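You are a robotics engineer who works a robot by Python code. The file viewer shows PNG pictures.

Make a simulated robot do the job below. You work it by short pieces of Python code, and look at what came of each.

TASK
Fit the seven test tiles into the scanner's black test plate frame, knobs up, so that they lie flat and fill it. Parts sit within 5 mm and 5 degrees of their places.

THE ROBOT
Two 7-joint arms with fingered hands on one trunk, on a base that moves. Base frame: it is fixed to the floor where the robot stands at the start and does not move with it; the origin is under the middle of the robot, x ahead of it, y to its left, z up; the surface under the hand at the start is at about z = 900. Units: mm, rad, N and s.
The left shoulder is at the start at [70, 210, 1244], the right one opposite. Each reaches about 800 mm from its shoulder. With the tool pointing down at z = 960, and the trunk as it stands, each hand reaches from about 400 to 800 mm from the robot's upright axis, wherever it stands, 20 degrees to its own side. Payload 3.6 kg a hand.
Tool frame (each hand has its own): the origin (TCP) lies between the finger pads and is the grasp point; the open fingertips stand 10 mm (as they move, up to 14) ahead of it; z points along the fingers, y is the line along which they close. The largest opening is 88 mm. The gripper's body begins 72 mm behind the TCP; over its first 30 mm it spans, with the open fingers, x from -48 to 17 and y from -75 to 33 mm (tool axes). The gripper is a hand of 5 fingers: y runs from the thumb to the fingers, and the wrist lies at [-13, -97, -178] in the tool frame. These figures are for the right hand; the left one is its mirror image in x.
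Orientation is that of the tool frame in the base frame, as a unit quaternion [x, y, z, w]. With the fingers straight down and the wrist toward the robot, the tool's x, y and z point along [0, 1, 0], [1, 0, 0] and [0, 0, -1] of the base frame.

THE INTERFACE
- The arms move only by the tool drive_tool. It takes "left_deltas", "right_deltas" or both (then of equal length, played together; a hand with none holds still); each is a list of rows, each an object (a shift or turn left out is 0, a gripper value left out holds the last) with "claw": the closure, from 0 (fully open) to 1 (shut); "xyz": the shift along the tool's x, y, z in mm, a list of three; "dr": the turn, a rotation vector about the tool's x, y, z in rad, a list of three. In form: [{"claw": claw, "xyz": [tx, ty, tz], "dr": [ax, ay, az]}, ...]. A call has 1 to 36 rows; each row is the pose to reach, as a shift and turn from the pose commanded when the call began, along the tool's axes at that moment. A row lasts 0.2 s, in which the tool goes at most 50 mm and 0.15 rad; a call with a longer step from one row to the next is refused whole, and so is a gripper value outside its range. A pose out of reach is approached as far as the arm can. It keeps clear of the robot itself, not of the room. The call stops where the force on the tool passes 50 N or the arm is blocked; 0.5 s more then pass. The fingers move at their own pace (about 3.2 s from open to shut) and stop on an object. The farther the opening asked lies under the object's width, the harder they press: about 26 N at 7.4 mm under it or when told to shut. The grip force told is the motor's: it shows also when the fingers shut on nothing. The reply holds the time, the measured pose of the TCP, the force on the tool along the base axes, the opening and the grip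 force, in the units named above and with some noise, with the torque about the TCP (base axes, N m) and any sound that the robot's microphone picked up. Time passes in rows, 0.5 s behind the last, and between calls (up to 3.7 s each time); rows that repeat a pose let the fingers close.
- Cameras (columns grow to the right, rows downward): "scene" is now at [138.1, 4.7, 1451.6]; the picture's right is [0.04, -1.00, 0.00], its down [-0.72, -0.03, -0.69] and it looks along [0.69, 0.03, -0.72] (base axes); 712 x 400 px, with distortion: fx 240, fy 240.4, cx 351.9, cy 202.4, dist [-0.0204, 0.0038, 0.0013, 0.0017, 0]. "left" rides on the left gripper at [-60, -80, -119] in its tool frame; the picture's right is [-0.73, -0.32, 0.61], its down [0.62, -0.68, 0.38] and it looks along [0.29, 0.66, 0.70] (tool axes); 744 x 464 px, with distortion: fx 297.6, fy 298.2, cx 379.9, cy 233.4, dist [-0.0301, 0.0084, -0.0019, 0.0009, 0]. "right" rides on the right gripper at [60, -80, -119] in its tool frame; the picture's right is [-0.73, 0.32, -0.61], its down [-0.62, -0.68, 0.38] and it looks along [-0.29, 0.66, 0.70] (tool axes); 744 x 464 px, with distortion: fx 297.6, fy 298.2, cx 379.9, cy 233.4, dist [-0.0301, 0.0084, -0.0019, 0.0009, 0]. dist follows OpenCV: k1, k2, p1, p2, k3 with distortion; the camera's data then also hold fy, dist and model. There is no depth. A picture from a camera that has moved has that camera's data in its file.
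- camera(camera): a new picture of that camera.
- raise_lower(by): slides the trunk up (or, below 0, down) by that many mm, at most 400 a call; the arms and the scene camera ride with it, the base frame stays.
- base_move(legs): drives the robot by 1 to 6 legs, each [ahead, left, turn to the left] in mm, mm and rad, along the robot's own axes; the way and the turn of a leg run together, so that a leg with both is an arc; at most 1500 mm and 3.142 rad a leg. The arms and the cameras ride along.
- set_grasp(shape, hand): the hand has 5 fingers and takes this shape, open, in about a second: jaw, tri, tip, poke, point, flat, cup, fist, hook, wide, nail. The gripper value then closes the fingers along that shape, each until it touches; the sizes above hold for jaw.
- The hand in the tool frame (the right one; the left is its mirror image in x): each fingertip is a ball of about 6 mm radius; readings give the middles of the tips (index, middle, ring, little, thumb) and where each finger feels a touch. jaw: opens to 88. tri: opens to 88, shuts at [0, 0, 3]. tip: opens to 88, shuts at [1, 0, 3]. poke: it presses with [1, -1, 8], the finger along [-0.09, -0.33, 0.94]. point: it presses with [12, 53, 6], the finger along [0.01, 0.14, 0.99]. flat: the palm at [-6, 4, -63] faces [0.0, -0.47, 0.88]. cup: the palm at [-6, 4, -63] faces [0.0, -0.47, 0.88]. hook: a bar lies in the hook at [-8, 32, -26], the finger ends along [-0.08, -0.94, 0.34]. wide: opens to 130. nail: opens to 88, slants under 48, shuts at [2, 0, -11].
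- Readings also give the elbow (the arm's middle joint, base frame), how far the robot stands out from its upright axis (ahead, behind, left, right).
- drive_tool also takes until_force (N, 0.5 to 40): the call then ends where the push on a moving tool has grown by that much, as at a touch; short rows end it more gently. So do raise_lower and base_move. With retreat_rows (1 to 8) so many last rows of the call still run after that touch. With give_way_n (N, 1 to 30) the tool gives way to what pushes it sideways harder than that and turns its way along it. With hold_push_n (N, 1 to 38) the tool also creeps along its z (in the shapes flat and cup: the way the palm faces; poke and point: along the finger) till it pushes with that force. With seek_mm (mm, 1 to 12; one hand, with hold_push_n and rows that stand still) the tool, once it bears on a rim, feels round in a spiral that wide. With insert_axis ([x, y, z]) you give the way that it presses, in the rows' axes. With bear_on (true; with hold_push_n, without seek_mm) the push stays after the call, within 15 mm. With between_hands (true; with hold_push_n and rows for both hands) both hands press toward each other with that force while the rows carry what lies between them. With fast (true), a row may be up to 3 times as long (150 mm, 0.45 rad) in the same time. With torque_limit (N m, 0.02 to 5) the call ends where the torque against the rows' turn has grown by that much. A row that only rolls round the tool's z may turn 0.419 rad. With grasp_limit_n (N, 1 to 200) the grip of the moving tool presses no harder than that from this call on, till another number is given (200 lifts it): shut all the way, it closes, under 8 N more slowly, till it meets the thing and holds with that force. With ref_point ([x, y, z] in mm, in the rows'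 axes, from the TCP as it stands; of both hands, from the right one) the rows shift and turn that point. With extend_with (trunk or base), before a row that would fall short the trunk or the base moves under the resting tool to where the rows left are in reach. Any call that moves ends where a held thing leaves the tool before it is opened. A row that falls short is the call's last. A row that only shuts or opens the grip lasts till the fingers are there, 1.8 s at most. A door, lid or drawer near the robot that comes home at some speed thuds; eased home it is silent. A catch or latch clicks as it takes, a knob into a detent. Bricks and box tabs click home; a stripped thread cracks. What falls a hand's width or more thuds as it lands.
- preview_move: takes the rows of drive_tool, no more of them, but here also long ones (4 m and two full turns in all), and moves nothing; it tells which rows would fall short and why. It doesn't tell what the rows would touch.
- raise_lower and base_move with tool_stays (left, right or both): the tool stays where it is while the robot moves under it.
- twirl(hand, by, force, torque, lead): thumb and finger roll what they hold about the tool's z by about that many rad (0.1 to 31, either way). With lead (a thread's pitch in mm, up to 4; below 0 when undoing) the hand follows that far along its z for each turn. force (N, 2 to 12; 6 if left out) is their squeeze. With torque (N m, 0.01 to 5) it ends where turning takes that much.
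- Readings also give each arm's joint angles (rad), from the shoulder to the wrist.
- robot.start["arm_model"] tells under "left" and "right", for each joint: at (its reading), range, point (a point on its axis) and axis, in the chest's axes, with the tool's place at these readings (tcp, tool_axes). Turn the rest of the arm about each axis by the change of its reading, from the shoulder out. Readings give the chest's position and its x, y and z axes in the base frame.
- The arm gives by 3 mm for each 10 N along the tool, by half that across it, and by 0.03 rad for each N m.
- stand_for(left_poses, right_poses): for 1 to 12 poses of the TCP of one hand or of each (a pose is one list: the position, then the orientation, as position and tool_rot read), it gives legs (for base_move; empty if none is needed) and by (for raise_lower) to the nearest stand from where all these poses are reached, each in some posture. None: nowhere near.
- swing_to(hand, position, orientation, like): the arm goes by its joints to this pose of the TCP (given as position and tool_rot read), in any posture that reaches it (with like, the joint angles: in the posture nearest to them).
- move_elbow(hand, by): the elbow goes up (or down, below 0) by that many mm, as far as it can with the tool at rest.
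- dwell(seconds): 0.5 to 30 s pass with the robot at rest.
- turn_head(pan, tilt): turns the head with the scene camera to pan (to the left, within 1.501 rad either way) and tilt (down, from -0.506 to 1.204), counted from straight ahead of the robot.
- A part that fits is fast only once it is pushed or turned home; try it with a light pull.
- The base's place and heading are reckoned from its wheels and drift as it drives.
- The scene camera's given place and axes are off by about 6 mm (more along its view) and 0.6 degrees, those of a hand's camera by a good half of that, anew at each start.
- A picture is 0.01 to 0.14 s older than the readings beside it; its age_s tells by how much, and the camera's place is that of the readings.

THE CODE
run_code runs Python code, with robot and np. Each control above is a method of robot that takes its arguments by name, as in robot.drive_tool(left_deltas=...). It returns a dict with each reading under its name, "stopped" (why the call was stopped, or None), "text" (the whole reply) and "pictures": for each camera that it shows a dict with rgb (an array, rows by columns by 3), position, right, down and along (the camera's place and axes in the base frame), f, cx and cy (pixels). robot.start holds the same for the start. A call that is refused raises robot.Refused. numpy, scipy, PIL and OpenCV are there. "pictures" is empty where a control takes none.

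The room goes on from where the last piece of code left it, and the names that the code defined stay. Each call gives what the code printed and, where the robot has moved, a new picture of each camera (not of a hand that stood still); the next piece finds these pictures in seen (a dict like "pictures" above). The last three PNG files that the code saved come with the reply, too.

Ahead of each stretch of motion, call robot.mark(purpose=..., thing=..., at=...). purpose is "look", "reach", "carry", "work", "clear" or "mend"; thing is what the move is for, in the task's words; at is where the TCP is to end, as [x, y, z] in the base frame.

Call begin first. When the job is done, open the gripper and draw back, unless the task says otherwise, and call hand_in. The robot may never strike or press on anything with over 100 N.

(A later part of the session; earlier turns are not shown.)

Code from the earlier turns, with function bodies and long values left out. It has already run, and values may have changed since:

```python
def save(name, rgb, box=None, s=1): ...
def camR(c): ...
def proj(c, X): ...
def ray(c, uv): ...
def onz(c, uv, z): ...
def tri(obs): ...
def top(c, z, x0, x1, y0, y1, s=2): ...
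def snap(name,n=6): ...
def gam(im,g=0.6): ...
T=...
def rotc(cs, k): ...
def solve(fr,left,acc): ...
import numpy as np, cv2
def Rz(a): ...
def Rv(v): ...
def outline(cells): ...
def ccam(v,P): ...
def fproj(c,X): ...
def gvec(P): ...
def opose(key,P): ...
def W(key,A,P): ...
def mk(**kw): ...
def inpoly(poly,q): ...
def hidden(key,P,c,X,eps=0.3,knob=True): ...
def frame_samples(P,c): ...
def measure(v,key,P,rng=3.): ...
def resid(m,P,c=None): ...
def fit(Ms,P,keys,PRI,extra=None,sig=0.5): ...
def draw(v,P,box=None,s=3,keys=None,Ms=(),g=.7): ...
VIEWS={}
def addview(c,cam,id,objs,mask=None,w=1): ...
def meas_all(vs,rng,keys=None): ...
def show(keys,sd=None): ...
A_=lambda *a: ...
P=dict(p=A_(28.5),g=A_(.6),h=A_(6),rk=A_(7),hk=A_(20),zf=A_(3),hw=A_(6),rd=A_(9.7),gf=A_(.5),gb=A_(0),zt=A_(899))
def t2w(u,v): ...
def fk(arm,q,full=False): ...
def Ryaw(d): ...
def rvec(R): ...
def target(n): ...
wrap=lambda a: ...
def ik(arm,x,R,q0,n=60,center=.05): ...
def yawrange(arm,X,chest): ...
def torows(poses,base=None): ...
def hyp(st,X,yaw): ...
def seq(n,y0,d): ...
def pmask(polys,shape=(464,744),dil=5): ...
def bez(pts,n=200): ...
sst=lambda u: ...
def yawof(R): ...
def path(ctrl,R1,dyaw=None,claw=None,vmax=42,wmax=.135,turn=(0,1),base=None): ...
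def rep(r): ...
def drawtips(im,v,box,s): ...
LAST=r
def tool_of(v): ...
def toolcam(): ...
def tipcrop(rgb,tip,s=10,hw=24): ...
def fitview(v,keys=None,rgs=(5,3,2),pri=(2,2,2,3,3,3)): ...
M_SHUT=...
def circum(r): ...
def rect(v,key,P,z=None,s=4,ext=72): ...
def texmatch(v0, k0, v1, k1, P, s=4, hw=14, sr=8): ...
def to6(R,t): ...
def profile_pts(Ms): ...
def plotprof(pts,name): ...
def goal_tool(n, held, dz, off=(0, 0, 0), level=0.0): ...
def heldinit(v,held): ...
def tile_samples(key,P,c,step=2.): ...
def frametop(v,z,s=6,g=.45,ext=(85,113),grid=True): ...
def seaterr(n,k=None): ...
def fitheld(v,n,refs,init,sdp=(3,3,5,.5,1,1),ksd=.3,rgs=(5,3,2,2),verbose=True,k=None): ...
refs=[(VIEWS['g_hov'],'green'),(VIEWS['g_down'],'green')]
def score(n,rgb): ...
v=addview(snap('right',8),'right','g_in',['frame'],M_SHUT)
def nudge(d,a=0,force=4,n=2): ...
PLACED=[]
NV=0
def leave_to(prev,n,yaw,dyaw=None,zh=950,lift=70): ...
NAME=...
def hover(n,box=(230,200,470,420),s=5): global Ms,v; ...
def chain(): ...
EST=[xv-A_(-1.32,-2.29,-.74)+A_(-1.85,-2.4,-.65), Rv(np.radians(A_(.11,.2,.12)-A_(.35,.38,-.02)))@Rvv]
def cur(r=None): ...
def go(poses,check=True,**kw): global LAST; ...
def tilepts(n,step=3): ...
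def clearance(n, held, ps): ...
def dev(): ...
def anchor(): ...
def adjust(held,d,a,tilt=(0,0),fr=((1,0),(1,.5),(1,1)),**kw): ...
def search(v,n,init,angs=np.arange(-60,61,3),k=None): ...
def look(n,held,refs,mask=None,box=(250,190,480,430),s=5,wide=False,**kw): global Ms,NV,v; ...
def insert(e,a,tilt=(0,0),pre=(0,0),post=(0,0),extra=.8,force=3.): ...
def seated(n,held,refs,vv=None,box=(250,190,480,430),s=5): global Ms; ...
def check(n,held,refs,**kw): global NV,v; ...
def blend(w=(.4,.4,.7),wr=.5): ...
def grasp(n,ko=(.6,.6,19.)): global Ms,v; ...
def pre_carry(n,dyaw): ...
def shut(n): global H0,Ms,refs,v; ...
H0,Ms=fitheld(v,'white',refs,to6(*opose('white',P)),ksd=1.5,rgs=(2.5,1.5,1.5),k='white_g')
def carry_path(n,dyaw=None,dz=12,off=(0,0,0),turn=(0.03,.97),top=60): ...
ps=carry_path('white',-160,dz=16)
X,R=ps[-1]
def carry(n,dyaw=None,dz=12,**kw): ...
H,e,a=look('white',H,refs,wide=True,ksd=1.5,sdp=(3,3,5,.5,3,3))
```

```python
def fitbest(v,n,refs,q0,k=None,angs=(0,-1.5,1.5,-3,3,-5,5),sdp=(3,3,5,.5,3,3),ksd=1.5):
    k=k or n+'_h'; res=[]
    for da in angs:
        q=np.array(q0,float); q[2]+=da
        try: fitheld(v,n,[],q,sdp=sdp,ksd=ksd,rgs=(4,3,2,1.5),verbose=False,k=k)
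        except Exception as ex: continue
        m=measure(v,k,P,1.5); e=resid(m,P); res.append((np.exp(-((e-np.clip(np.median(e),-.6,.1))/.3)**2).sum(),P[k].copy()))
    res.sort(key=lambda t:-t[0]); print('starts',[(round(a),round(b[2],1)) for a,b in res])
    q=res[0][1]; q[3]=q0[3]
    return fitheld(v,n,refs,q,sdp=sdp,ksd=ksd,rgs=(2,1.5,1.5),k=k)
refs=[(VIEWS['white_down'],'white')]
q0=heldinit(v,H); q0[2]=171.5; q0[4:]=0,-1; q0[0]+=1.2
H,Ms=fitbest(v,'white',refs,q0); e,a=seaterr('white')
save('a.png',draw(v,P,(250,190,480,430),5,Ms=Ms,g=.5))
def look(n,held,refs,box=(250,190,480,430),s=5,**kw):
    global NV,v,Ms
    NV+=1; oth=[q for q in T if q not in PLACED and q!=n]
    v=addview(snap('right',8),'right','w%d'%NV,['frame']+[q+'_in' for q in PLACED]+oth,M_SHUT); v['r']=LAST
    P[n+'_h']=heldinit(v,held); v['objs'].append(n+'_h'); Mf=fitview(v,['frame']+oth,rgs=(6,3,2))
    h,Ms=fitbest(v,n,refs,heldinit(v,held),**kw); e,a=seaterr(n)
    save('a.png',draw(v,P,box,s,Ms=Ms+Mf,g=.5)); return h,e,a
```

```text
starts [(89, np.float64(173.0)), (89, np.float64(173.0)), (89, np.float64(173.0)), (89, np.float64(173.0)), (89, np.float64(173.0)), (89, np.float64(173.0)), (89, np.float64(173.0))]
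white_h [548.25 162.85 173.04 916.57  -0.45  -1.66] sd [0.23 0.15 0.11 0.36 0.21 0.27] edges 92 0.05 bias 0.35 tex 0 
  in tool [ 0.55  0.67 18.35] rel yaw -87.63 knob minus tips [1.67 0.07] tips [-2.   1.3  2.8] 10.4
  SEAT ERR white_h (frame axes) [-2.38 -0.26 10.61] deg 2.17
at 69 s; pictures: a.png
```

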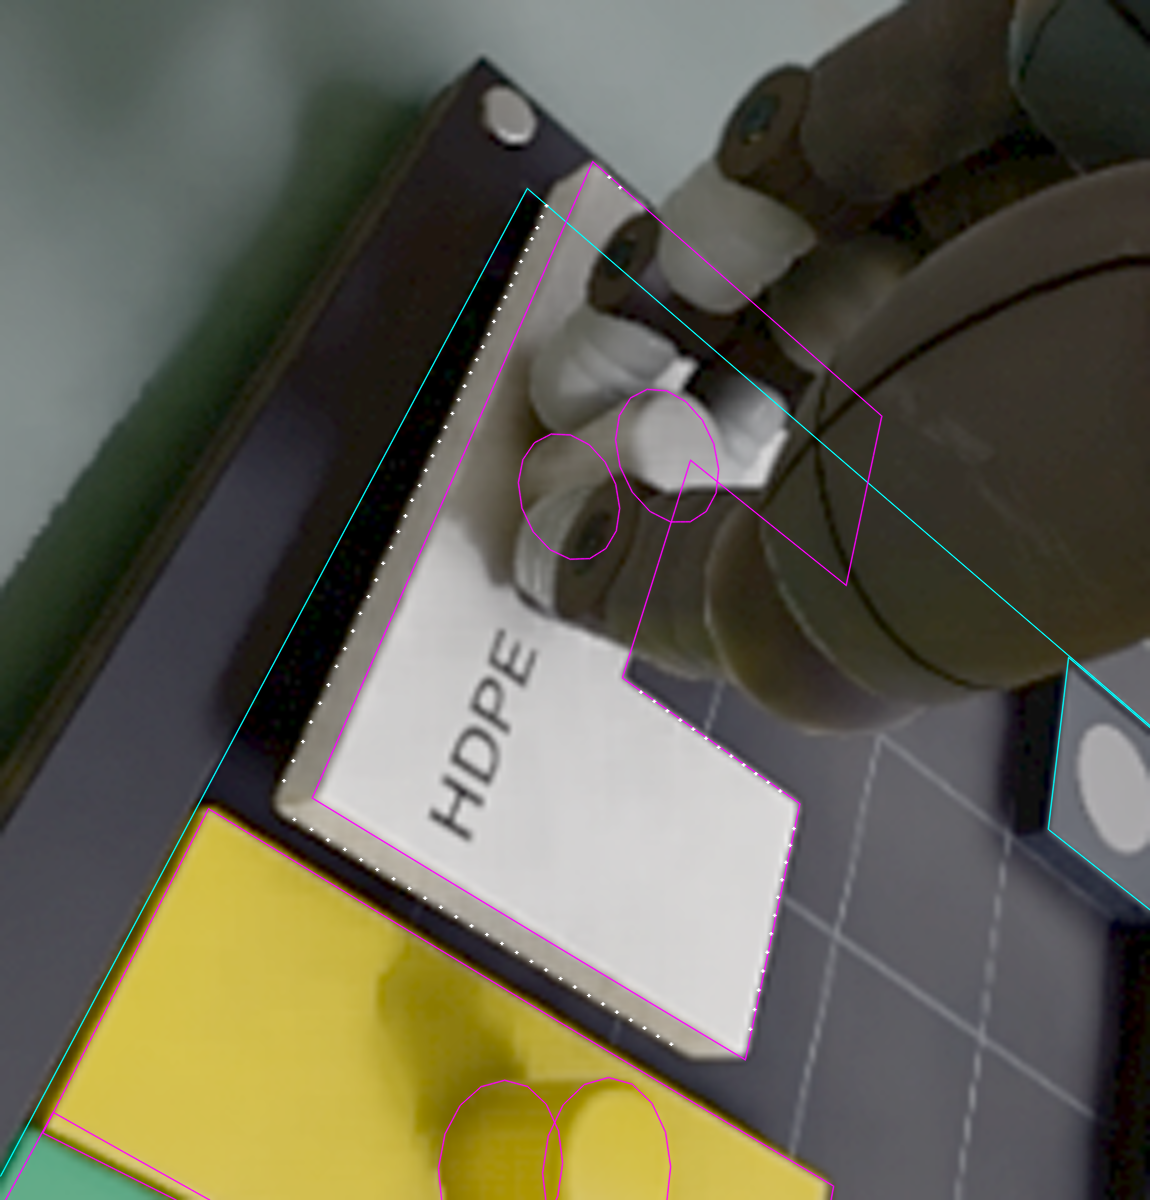

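```python
Hw=H; vw=v; P['white_r']=P['white_h'].copy()
r=insert(A_(-1.9,-.05,10.7),2.4,tilt=(-.5,1.2),pre=(-1.5,.15),post=(.7,.15))
refs=[(vw,'white_r')]
e,a=check('white',H,refs)
```

```text
t 71.6 stop None pos [552.1 166.3 924.4] yaw -101.95 lean [-0.9  -1.98] F [-1.0, -0.3, -0.9] Tq [-0.01, 0.0, 0.02] w 4.9 gf 7.1
  tips [[7.5, 8.3, 2.8], [-7.9, 8.8, 3.0], [-21.4, -5.0, -54.5], [-30.5, -5.2, -58.9], [-0.3, -8.9, 1.4]] q [1.834, -0.169, -2.559, 1.288, 2.094, -1.408, 2.864] elbow [419.6, 101.2, 1298.9]
   {'right_touch': [[4.7, 4.7, 3.4], [-5.2, 6.2, 3.2], None, None, [0.4, -4.8, 4.1]], "right joints allow a turn about the tool's z of": [0.0, -2.618]}
  aim [552.36 164.69 923.56] -102.04 rows 9
  went down 11.0 of 10.7
w14 [-0.68 -0.46  1.25  1.16  0.89 -0.75] sd [0.45 0.58 0.55 2.52 2.17 2.01] [('frame', 63, 0.15)]
  tool by vision [551.81 164.48 923.65] yaw -101.92 lean [-0.87 -2.06] minus reading [-0.29 -1.82 -0.75]
  vision minus aim [-0.55 -0.21  0.09] [ 0.35 -0.13  0.13]
from the hand:  SEAT ERR white_in (frame axes) [ 1.22  0.53 -0.61] deg -0.41
white_in [551.65 163.2  170.74 905.92  -0.26   0.04] sd [0.39 0.21 0.2  0.45 0.31 0.46] edges 26 0.07 bias 0.21 tex 8 0.03
  in tool [ 0.24  0.6  17.76] rel yaw -87.34 knob minus tips [ 0.55 -0.41] tips [-0.4  1.5  2.4] 10.4
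  SEAT ERR white_in (frame axes) [ 0.92  0.64 -0.03] deg -0.13
at 72 s; pictures: scene, right, a.png
```

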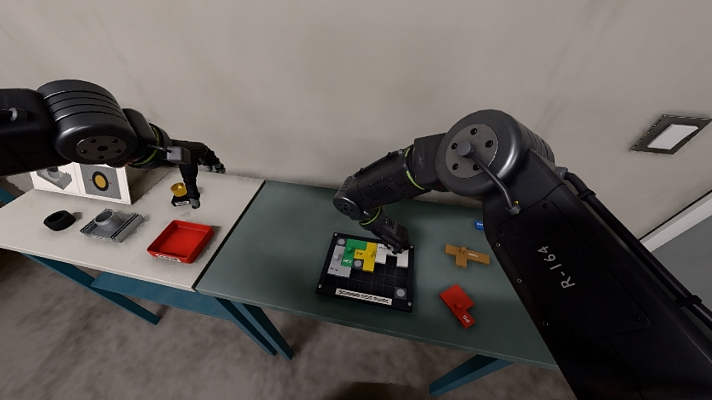

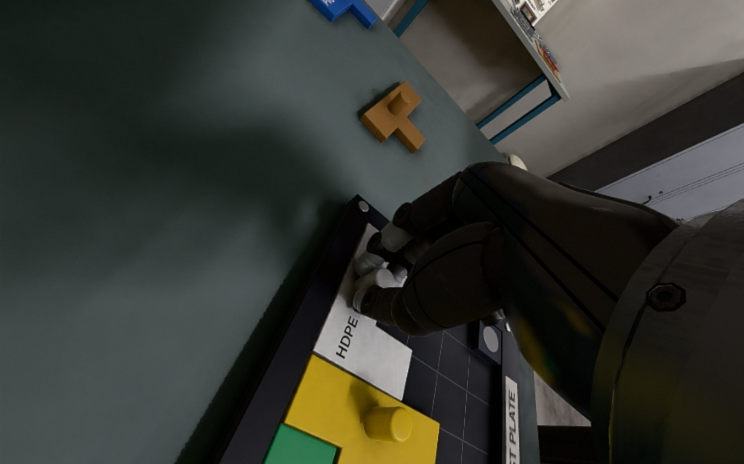

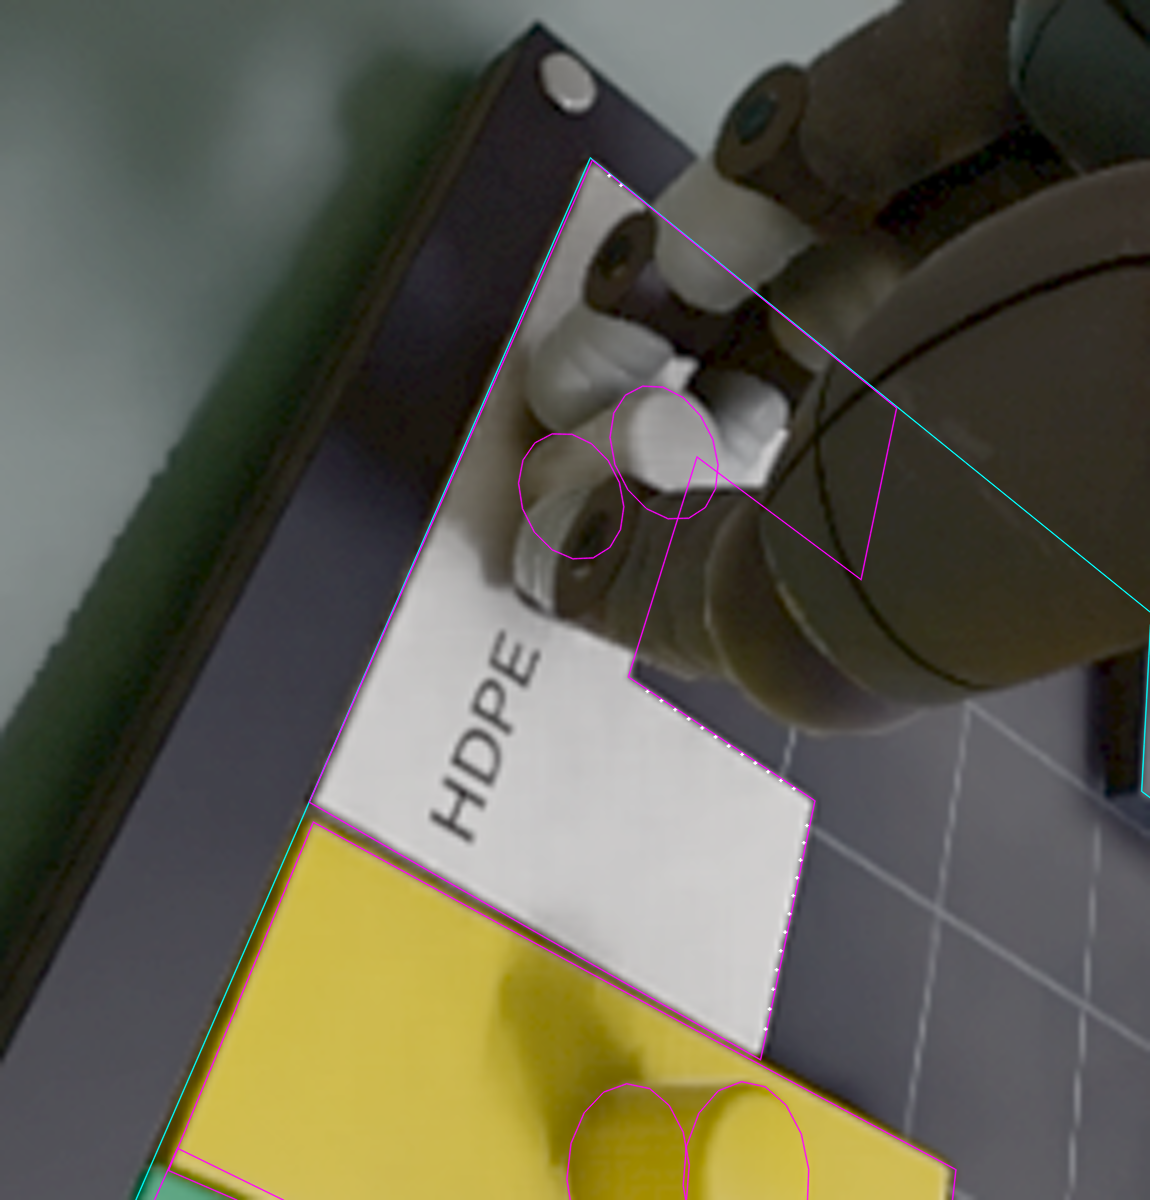

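```python
EST[0]=EST[0]+[-.4,-.1,0]
r=leave_to('white','blue',-3)
hover('blue'); dev()
```

```text
t 73.4 stop None pos [552.  166.3 924.5] yaw -101.95 lean [-0.9  -1.98] F [0.4, -0.3, -0.5] Tq [0.01, 0.0, 0.01] w 23.3 gf 0.0
  tips [[6.8, 18.6, 4.0], [-7.0, 18.0, 4.6], [-21.7, -5.5, -46.7], [-31.0, -5.2, -52.0], [-0.5, -18.7, 2.6]] q [1.836, -0.169, -2.559, 1.288, 2.094, -1.408, 2.864] elbow [419.6, 101.2, 1298.9]
   {'left_mean force': [0.03, -0.22, -0.05], 'right_mean force': [0.1, 0.09, 0.22], "right joints allow a turn about the tool's z of": [0.0, -2.618]}
  aim [551.96 164.59 923.56] -102.04 rows 1
t 78.4 stop None pos [ 649.3 -130.4  950.7] yaw -2.75 lean [0.17 0.16] F [0.6, 0.1, -0.3] Tq [0.0, -0.03, -0.02] w 23.3 gf 0.1
  tips [[6.8, 18.6, 4.0], [-7.0, 18.0, 4.6], [-21.7, -5.5, -46.7], [-31.0, -5.2, -52.0], [-0.5, -18.7, 2.6]] q [1.806, 1.023, -2.286, 1.525, 1.183, -0.536, 0.864] elbow [300.3, -212.7, 1264.5]
   {"right joints allow a turn about the tool's z of": [1.745, 0.0]}
  aim [ 648.66 -131.46  950.  ] -3.0 rows 18
blue_hov [ 1.   -0.16 -0.64  0.83 -2.5  -1.6 ] sd [0.45 0.42 0.18 2.06 2.25 1.55] [('blue', 117, 0.24), ('brown', 28, 0.15)]
  tool by vision [ 648.76 -131.05  949.49] yaw -2.64 lean [0.08 0.14] minus reading [-0.54 -0.65 -1.21]
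blue [ 648.59 -131.45   -6.11] change [-0.07  0.02 -0.02]
  vision minus aim [ 0.1   0.41 -0.51] [ 0.14 -0.08  0.36]
at 78 s; pictures: scene, right, a.png
```

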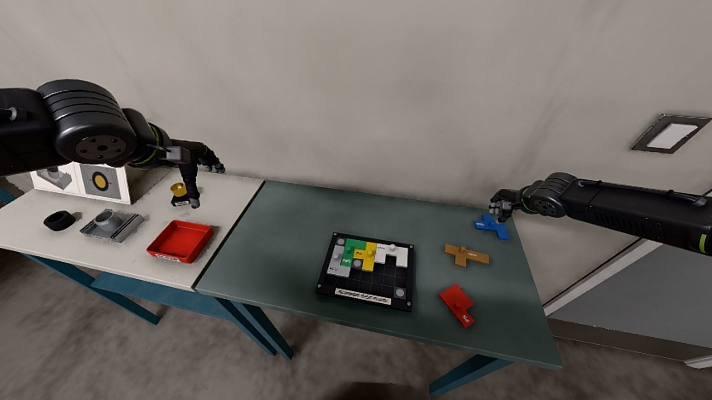

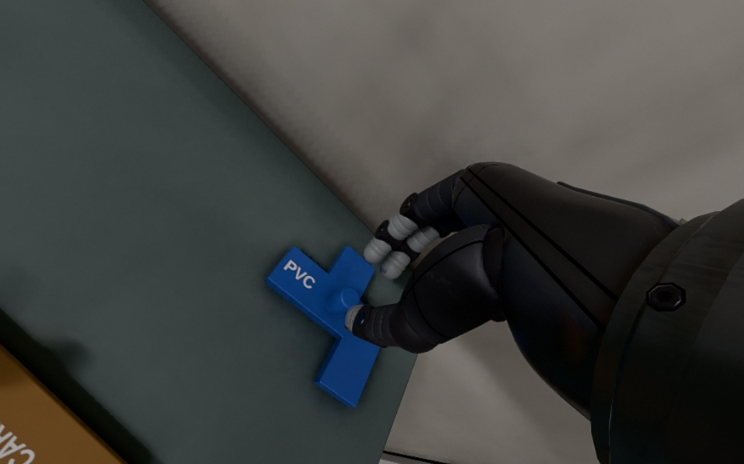

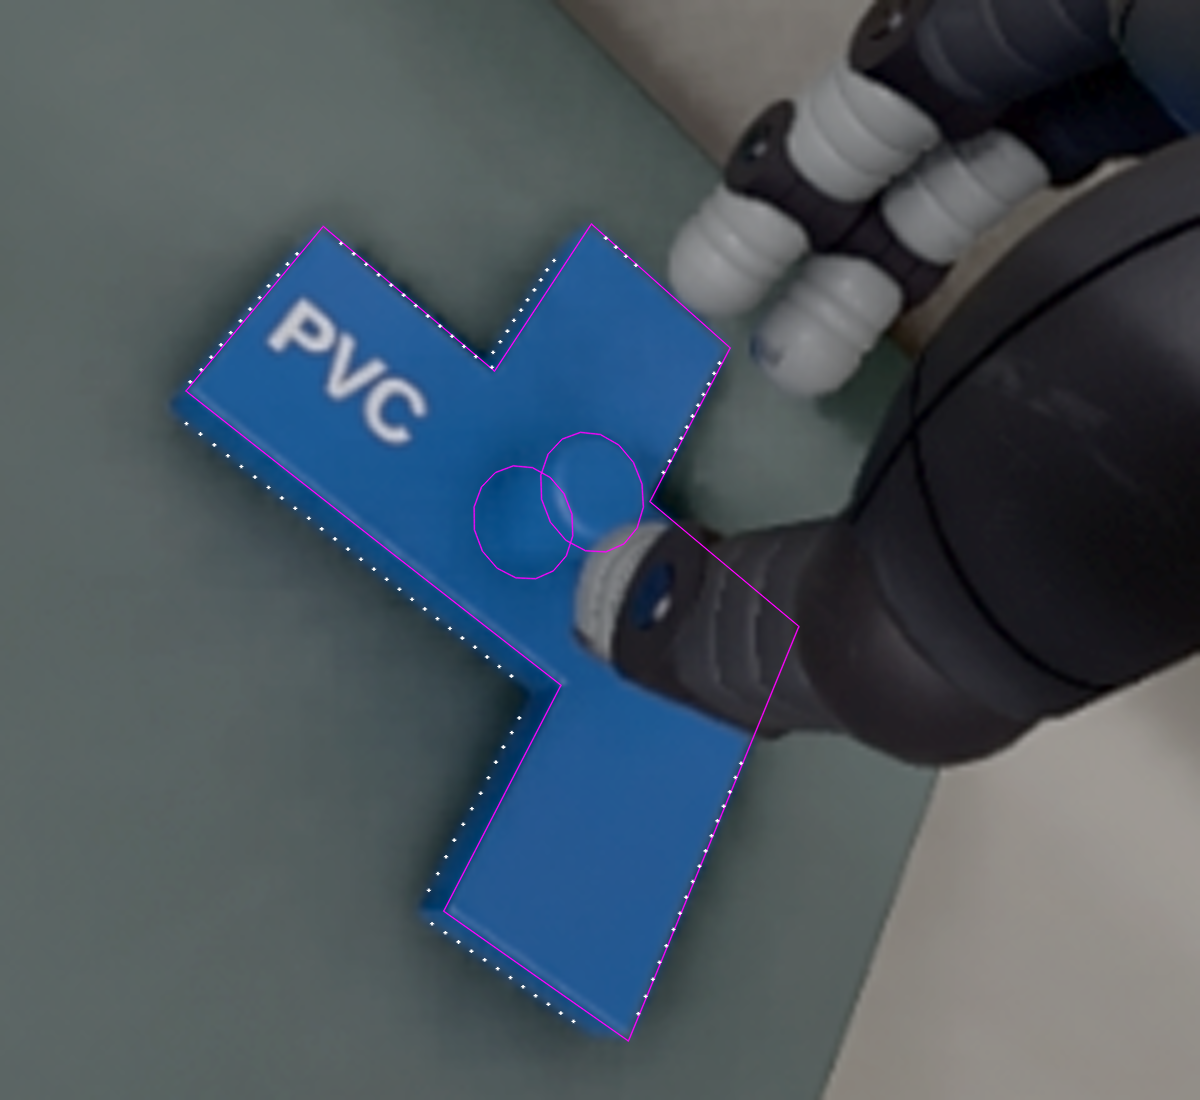

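```python
GL=5
def shut(n):
    global v,Ms,H0,refs
    hv=VIEWS[n+'_hov']; dn=VIEWS[n+'_down']; x,R=tool_of(dn)
    go([(*cur(),1.0),(*cur(),1.0)],check=False,grasp_limit_n=GL)
    v=addview(snap('right',8),'right',n+'_grip',hv['objs'],M_SHUT); v['r']=LAST
    v['position']=dn['position']; v['R0']=dn['R0']; P['v_'+v['id']]=P['v_'+dn['id']].copy()
    refs=[(hv,n),(dn,n)]
    H0,Ms=fitbest(v,n,refs,to6(*opose(n,P)),k=n+'_g',sdp=(3,3,5,.5,1,1))
    save('a.png',draw(v,P,(230,200,470,440),5,Ms=Ms))
grasp('blue',ko=(.9,.4,18.8))
```

```text
vision minus aim [ 0.1   0.41 -0.51] [ 0.14 -0.08  0.36]
t 80.3 stop None pos [ 649.1 -130.1  919.5] yaw -2.75 lean [0.17 0.16] F [0.4, 0.3, 0.3] Tq [0.02, 0.01, 0.01] w 20.2 gf 0.1
  tips [[6.4, 17.1, 4.1], [-7.3, 17.6, 4.8], [-21.1, -6.5, -46.4], [-31.0, -5.2, -52.0], [-0.3, -16.5, 3.0]] q [1.63, 1.031, -2.135, 1.48, 1.098, -0.532, 0.871] elbow [300.4, -212.3, 1235.1]
   {"right joints allow a turn about the tool's z of": [1.92, -0.175]}
  aim [ 648.15 -132.33  918.23] -2.82 rows 6
blue_down [ 0.36  1.06 -0.32  2.07 -2.67 -2.72] sd [0.39 0.37 0.15 2.22 2.37 1.42] [('blue', 88, 0.25), ('brown', 19, 0.13)]
  tool by vision [ 648.16 -131.79  918.89] yaw -2.64 lean [0.19 0.18] minus reading [-0.94 -1.69 -0.61]
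  vision minus aim [0.01 0.53 0.66] [ 0.18 -0.19  0.18]
knob base in tool [ 0.3   0.36 19.46]
t 81.8 stop None pos [ 649.2 -130.   919.2] yaw -2.75 lean [0.17 0.16] F [-1.0, -1.3, 0.0] Tq [0.0, -0.04, 0.0] w 5.8 gf 4.0
  tips [[7.2, 7.8, 2.1], [-6.6, 7.8, 3.9], [-22.2, -5.2, -50.1], [-30.3, -5.4, -55.4], [1.0, -11.5, 3.6]] q [1.63, 1.03, -2.135, 1.48, 1.098, -0.532, 0.873] elbow [300.4, -212.3, 1235.1]
   {'left_mean force': [-0.04, -0.03, 0.01], 'right_mean force': [0.02, 0.28, 0.19], 'right_touch': [[4.2, 4.0, 3.1], [-4.8, 5.1, 4.4], None, None, [0.3, -5.9, 3.5]], "right joints allow a turn about the tool's z of": [1.92, -0.175]}
  aim [ 648.15 -132.33  918.23] -2.82 rows 2
starts [(86, np.float64(-10.1)), (86, np.float64(-10.1)), (86, np.float64(-10.1)), (86, np.float64(-10.1)), (86, np.float64(-10.1)), (86, np.float64(-10.1)), (86, np.float64(-10.1))]
blue_g [ 647.85 -131.91  -10.17  900.26    0.05    0.08] sd [0.09 0.07 0.13 0.16 0.19 0.28] edges 96 0.12 bias 0.09 tex 21 0.06
  in tool [-0.19 -0.36 18.62] rel yaw -7.54 knob minus tips [-0.45  0.34] tips [ 0.3 -0.6  3.2] 10.9
at 82 s; pictures: scene, right, a.png
```

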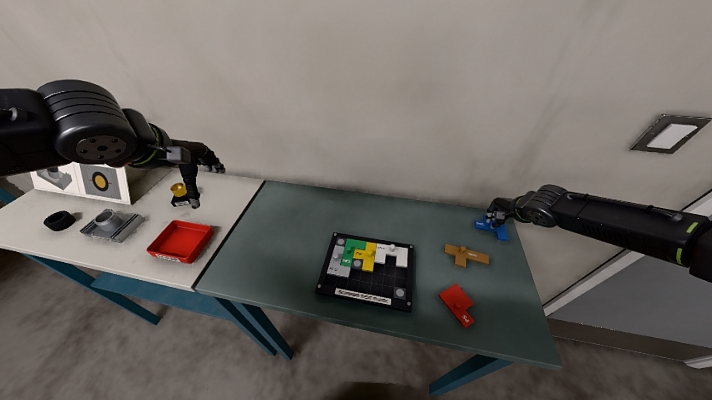

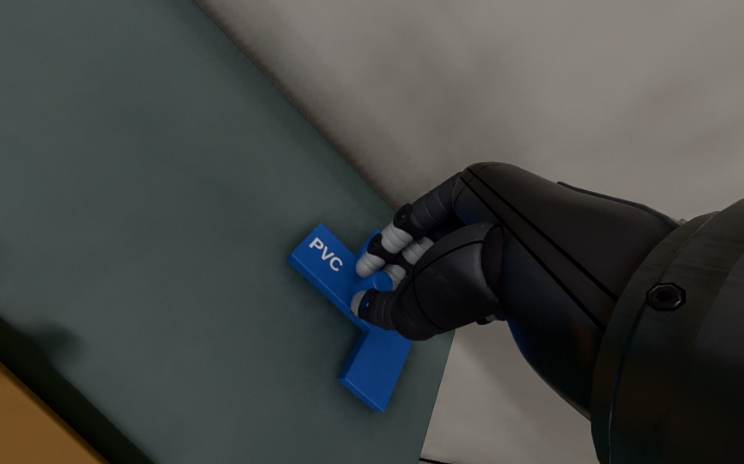

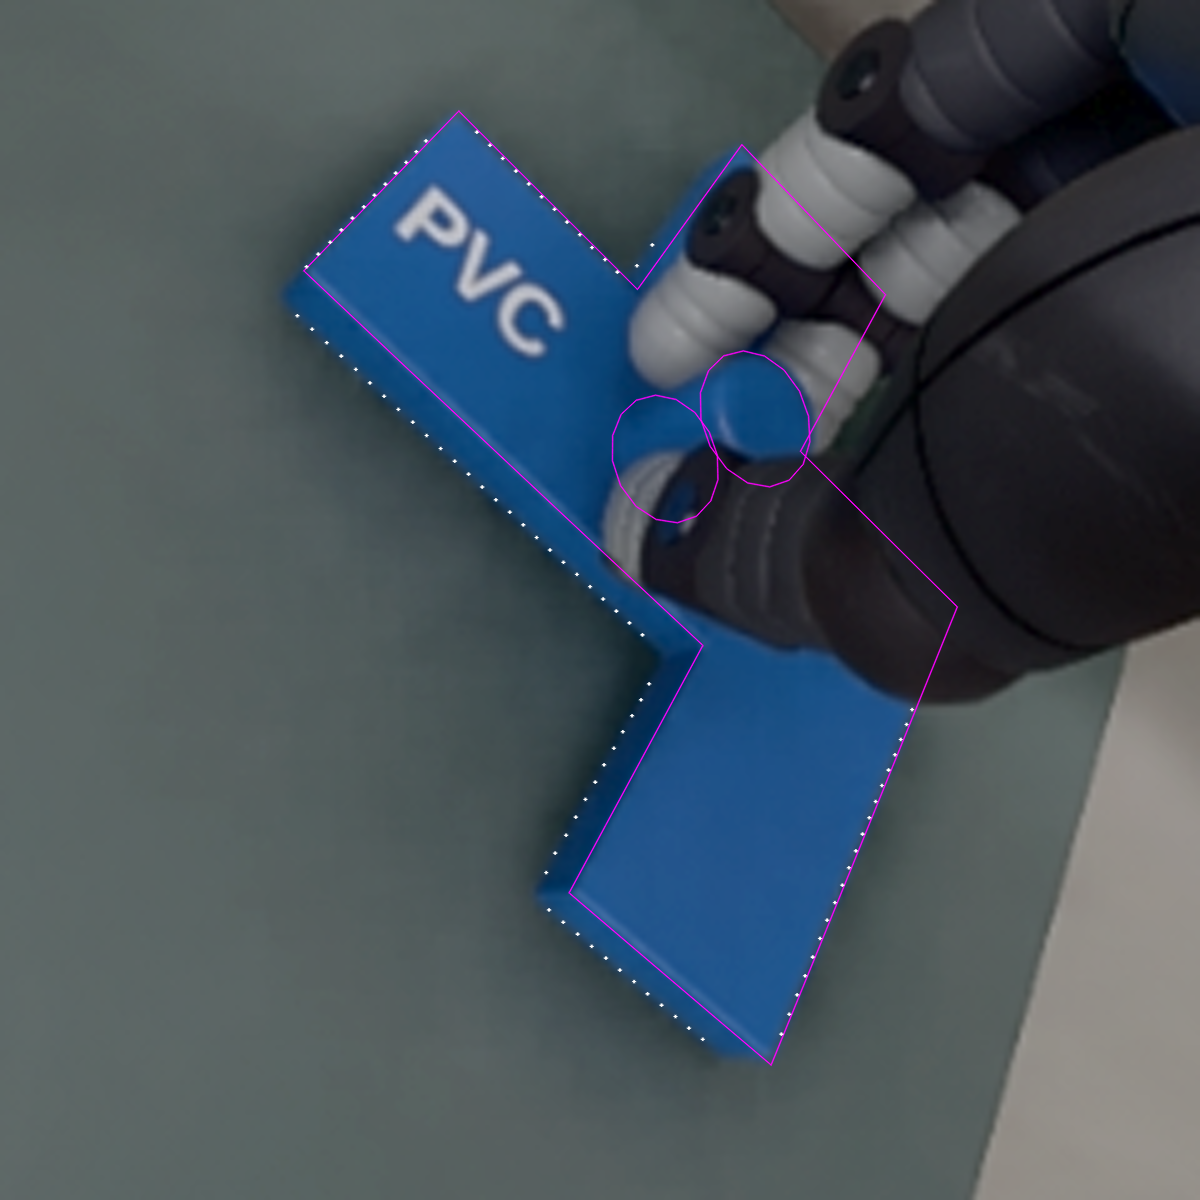

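```python
EST[0]=EST[0]+[0,0,.3]
r=carry('blue',dz=12,off=(.1,.3,0))
H,e,a=look('blue',H0,refs); dev()
```

```text
goal [495.9 172.1 936.6] -1.6 clearance ((np.float64(8.3), 'white'), np.float64(25.6)) rows 20
t 87.0 stop None pos [497.5 173.9 936.6] yaw -1.78 lean [0.17 0.32] F [0.0, -0.3, -0.1] Tq [-0.03, 0.04, 0.03] w 4.9 gf 5.5
  tips [[7.3, 7.4, 3.7], [-6.6, 7.8, 3.9], [-20.6, -4.4, -53.1], [-30.9, -5.6, -58.3], [0.6, -11.2, 2.8]] q [1.646, 0.525, -2.121, 2.187, 0.642, -1.3, 1.976] elbow [402.1, -97.8, 1250.2]
   {'right_touch': [[4.0, 4.2, 3.8], [-5.8, 5.0, 4.1], None, None, [0.3, -7.6, 3.2]], "right joints allow a turn about the tool's z of": [1.745, -1.047]}
  aim [495.86 172.07 936.57] -1.59 rows 20
w15 [ 1.24 -0.31 -0.23 -0.66  0.24 -0.77] sd [0.11 0.15 0.06 0.8  0.6  0.41] [('frame', 135, 0.1), ('brown', 80, 0.12)]
  tool by vision [497.45 173.33 936.41] yaw -1.79 lean [-0.12  0.26] minus reading [-0.05 -0.57 -0.19]
starts [(88, np.float64(-8.2)), (88, np.float64(-8.2)), (88, np.float64(-8.2)), (88, np.float64(-8.2)), (88, np.float64(-8.2)), (88, np.float64(-8.2)), (88, np.float64(-8.2))]
blue_h [496.59 174.28  -8.25 917.57   4.2    1.49] sd [0.09 0.08 0.13 0.18 0.16 0.27] edges 99 0.12 bias 0.17 tex 21 0.06
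  in tool [ 0.84 -0.85 18.84] rel yaw -6.46 knob minus tips [-0.32  0.07] tips [ 0.1 -0.5  3.5] 10.7
  SEAT ERR blue_h (frame axes) [ 0.8   2.84 11.62] deg 0.88
  vision minus aim [ 1.59  1.26 -0.16] [ 0.26  0.12 -0.2 ]
at 87 s; pictures: scene, right, a.png
```

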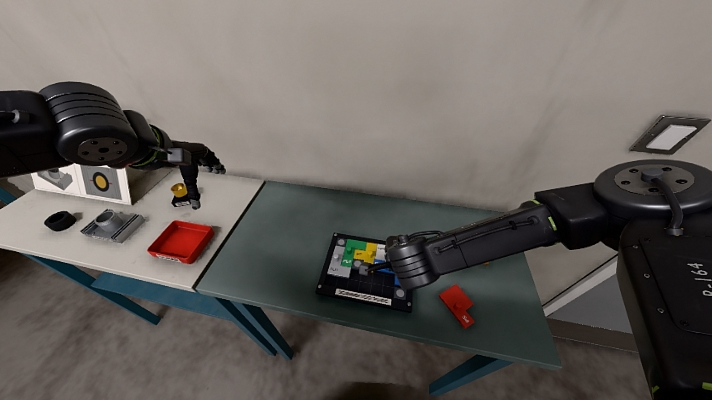

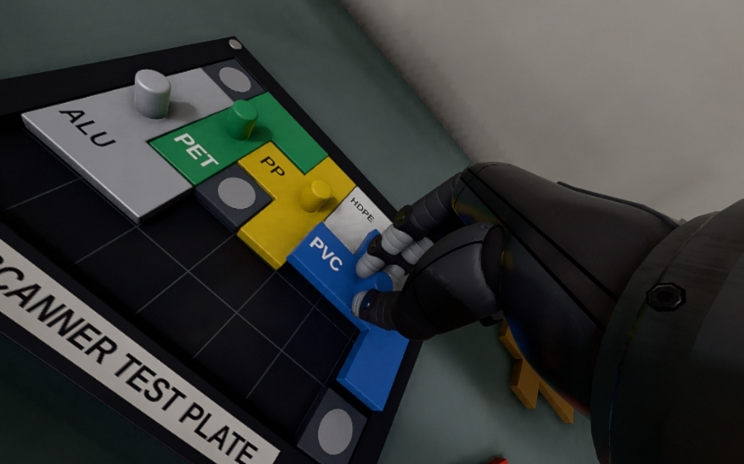

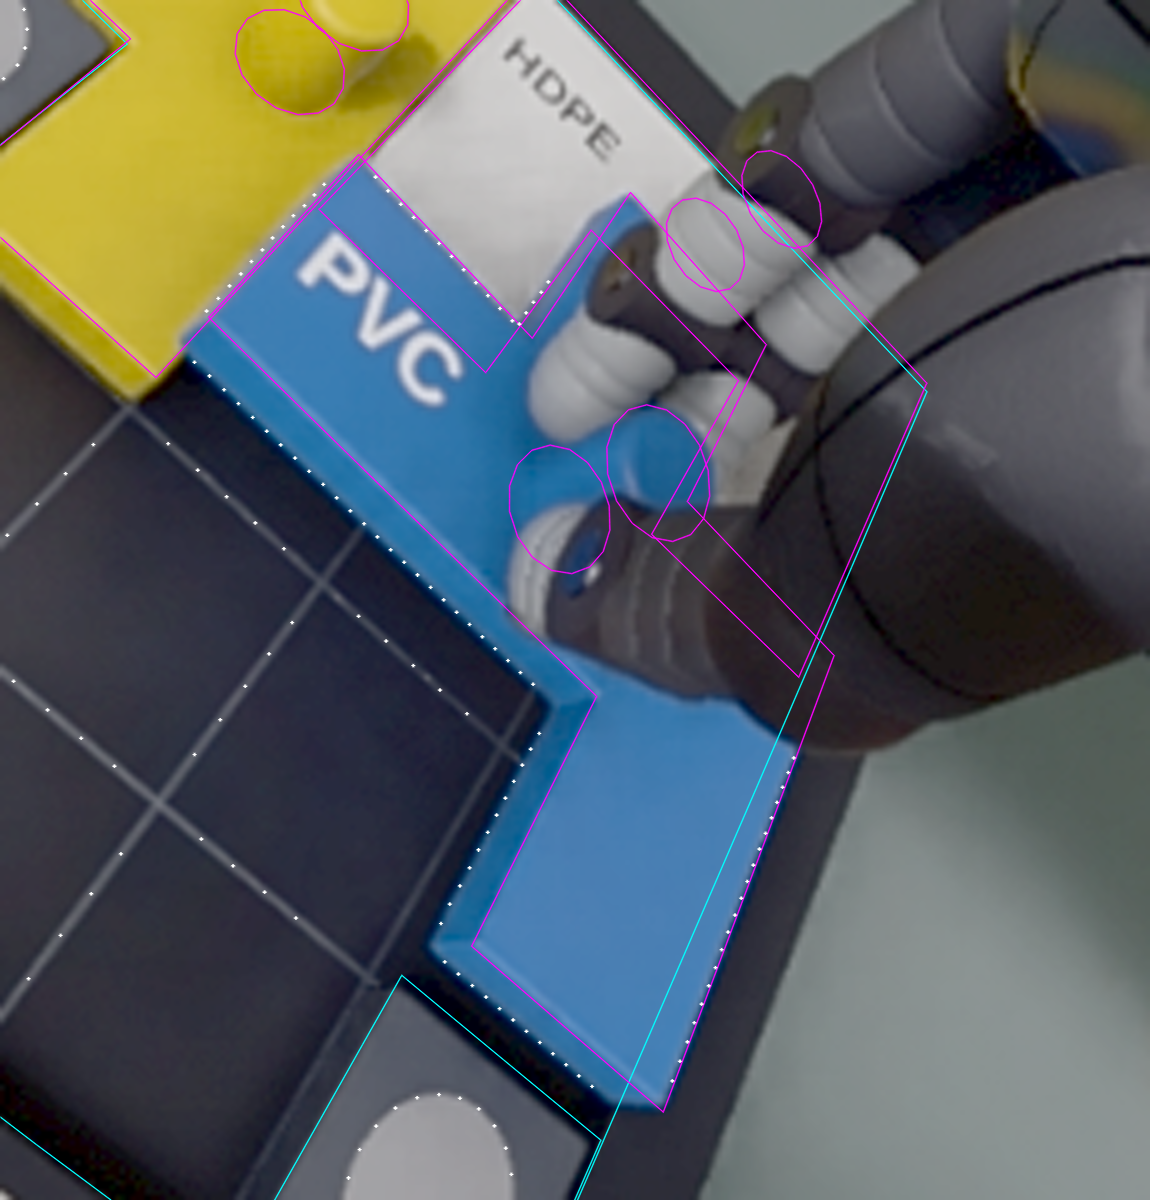

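```python
r=adjust(H,(-.2,-2.1,-1.4),-.9,tilt=(-4.,-1.3),fr=((0,.5),(1,1)))
H,e,a=look('blue',H,refs); dev()
```

```text
t 87.9 stop None pos [495.8 174.1 936.4] yaw -2.51 lean [ 1.21 -3.91] F [-0.2, 0.3, -0.6] Tq [-0.03, 0.03, -0.01] w 4.9 gf 4.8
  tips [[7.3, 7.4, 3.7], [-6.6, 7.8, 3.9], [-20.6, -4.4, -53.1], [-30.9, -5.6, -58.3], [0.6, -11.2, 2.8]] q [1.714, 0.433, -2.194, 2.18, 0.684, -1.344, 2.04] elbow [412.8, -68.8, 1270.5]
   {'right_touch': [[3.5, 3.8, 3.7], [-5.3, 4.9, 3.7], None, None, [-0.4, -7.1, 2.8]], "right joints allow a turn about the tool's z of": [1.571, -1.222]}
  aim [494.9  171.33 935.2 ] -2.49 rows 2
w16 [ 1.21 -0.06  0.51 -0.35 -2.79  0.58] sd [0.1  0.13 0.06 0.65 0.56 0.42] [('frame', 139, 0.11), ('brown', 79, 0.19), ('red', 10, 0.1)]
  tool by vision [496.04 172.43 935.03] yaw -2.62 lean [ 1.06 -3.78] minus reading [ 0.24 -1.67 -1.37]
starts [(91, np.float64(-9.0)), (91, np.float64(-9.0)), (91, np.float64(-9.0)), (91, np.float64(-9.0)), (91, np.float64(-9.0)), (90, np.float64(-9.0)), (90, np.float64(-9.0))]
blue_h [495.58 172.1   -9.11 916.14   0.31   0.28] sd [0.1  0.1  0.16 0.18 0.2  0.28] edges 91 0.29 bias 0.17 tex 21 0.06
  in tool [ 0.88 -0.85 18.86] rel yaw -6.49 knob minus tips [-0.32  0.08] tips [ 0.1 -0.5  3.5] 10.7
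  SEAT ERR blue_h (frame axes) [ 0.15  0.53 10.19] deg 0.02
  vision minus aim [ 1.14  1.09 -0.18] [ 0.23  0.2  -0.13]
at 88 s; pictures: scene, right, a.png
```

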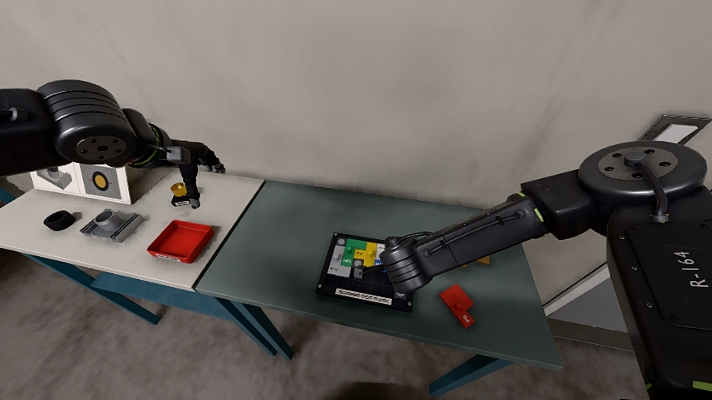

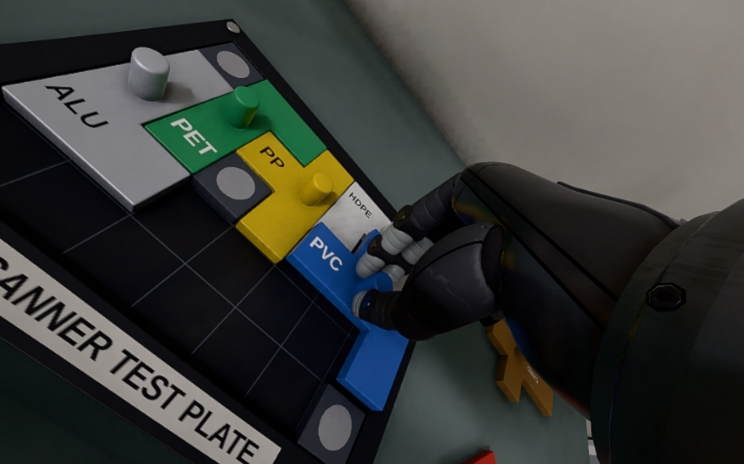

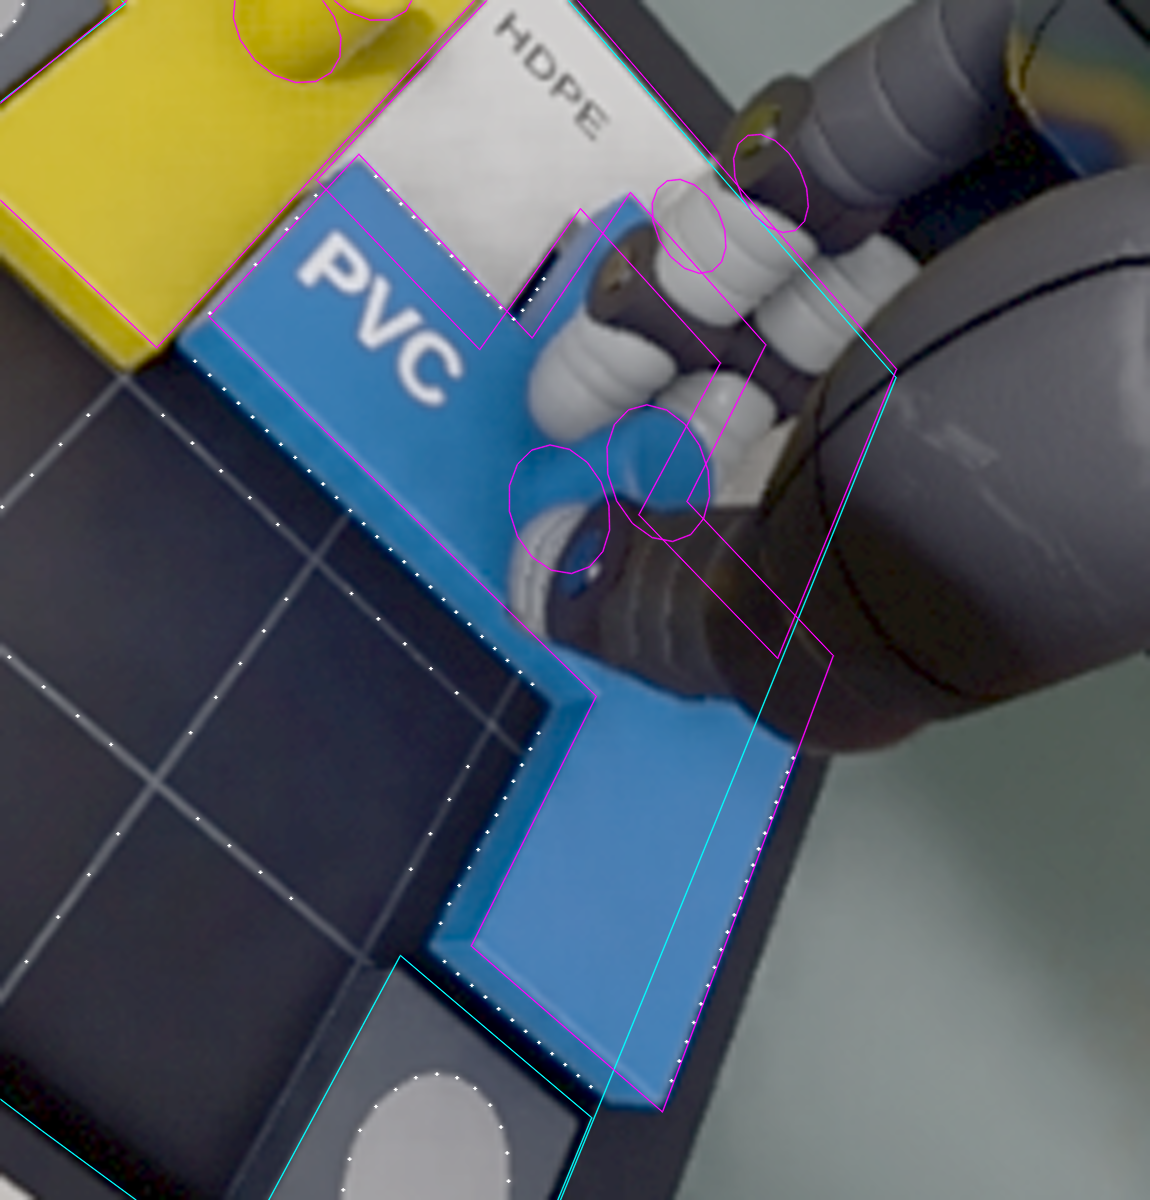

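```python
r=insert(A_(-.15,.35,10.3),0,tilt=(0,0),pre=(.2,.3),post=(.8,0))
e,a=check('blue',H,refs)
```

```text
t 89.9 stop None pos [497.6 172.6 925.6] yaw -2.68 lean [ 1.2  -4.08] F [0.1, -0.7, 0.8] Tq [0.0, 0.0, -0.01] w 4.9 gf 5.2
  tips [[7.3, 7.4, 3.7], [-6.6, 7.8, 3.9], [-20.6, -4.4, -53.1], [-30.9, -5.6, -58.3], [0.6, -11.2, 2.8]] q [1.686, 0.428, -2.204, 2.159, 0.658, -1.337, 2.044] elbow [413.4, -67.4, 1259.4]
   {'right_touch': [[3.6, 4.0, 4.0], [-4.2, 5.0, 4.4], None, None, [0.4, -6.2, 2.9]], "right joints allow a turn about the tool's z of": [1.571, -1.222]}
  aim [495.78 170.84 924.1 ] -2.49 rows 9
  went down 10.8 of 10.3
w17 [ 0.83 -0.55 -0.53  0.3  -0.86 -2.93] sd [0.25 0.13 0.12 0.77 1.8  0.62] [('frame', 124, 0.12)]
  tool by vision [497.13 171.53 924.14] yaw -2.54 lean [ 1.03 -4.06] minus reading [-0.47 -1.07 -1.46]
  vision minus aim [1.35 0.69 0.04] [-0.05  0.23 -0.05]
from the hand:  SEAT ERR blue_in (frame axes) [ 1.38 -0.28 -0.7 ] deg 0.1
blue_in [496.79 171.04  -9.1  905.32  -0.23   0.24] sd [0.29 0.21 0.35 0.37 0.4  0.45] edges 20 0.03 bias 0.07 tex 21 0.06
  in tool [ 0.82 -0.71 18.8 ] rel yaw -6.57 knob minus tips [-0.31  0.19] tips [ 0.1 -0.5  3.5] 10.7
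  SEAT ERR blue_in (frame axes) [ 1.52 -0.32 -0.63] deg 0.03
at 90 s; pictures: scene, right, a.png
```

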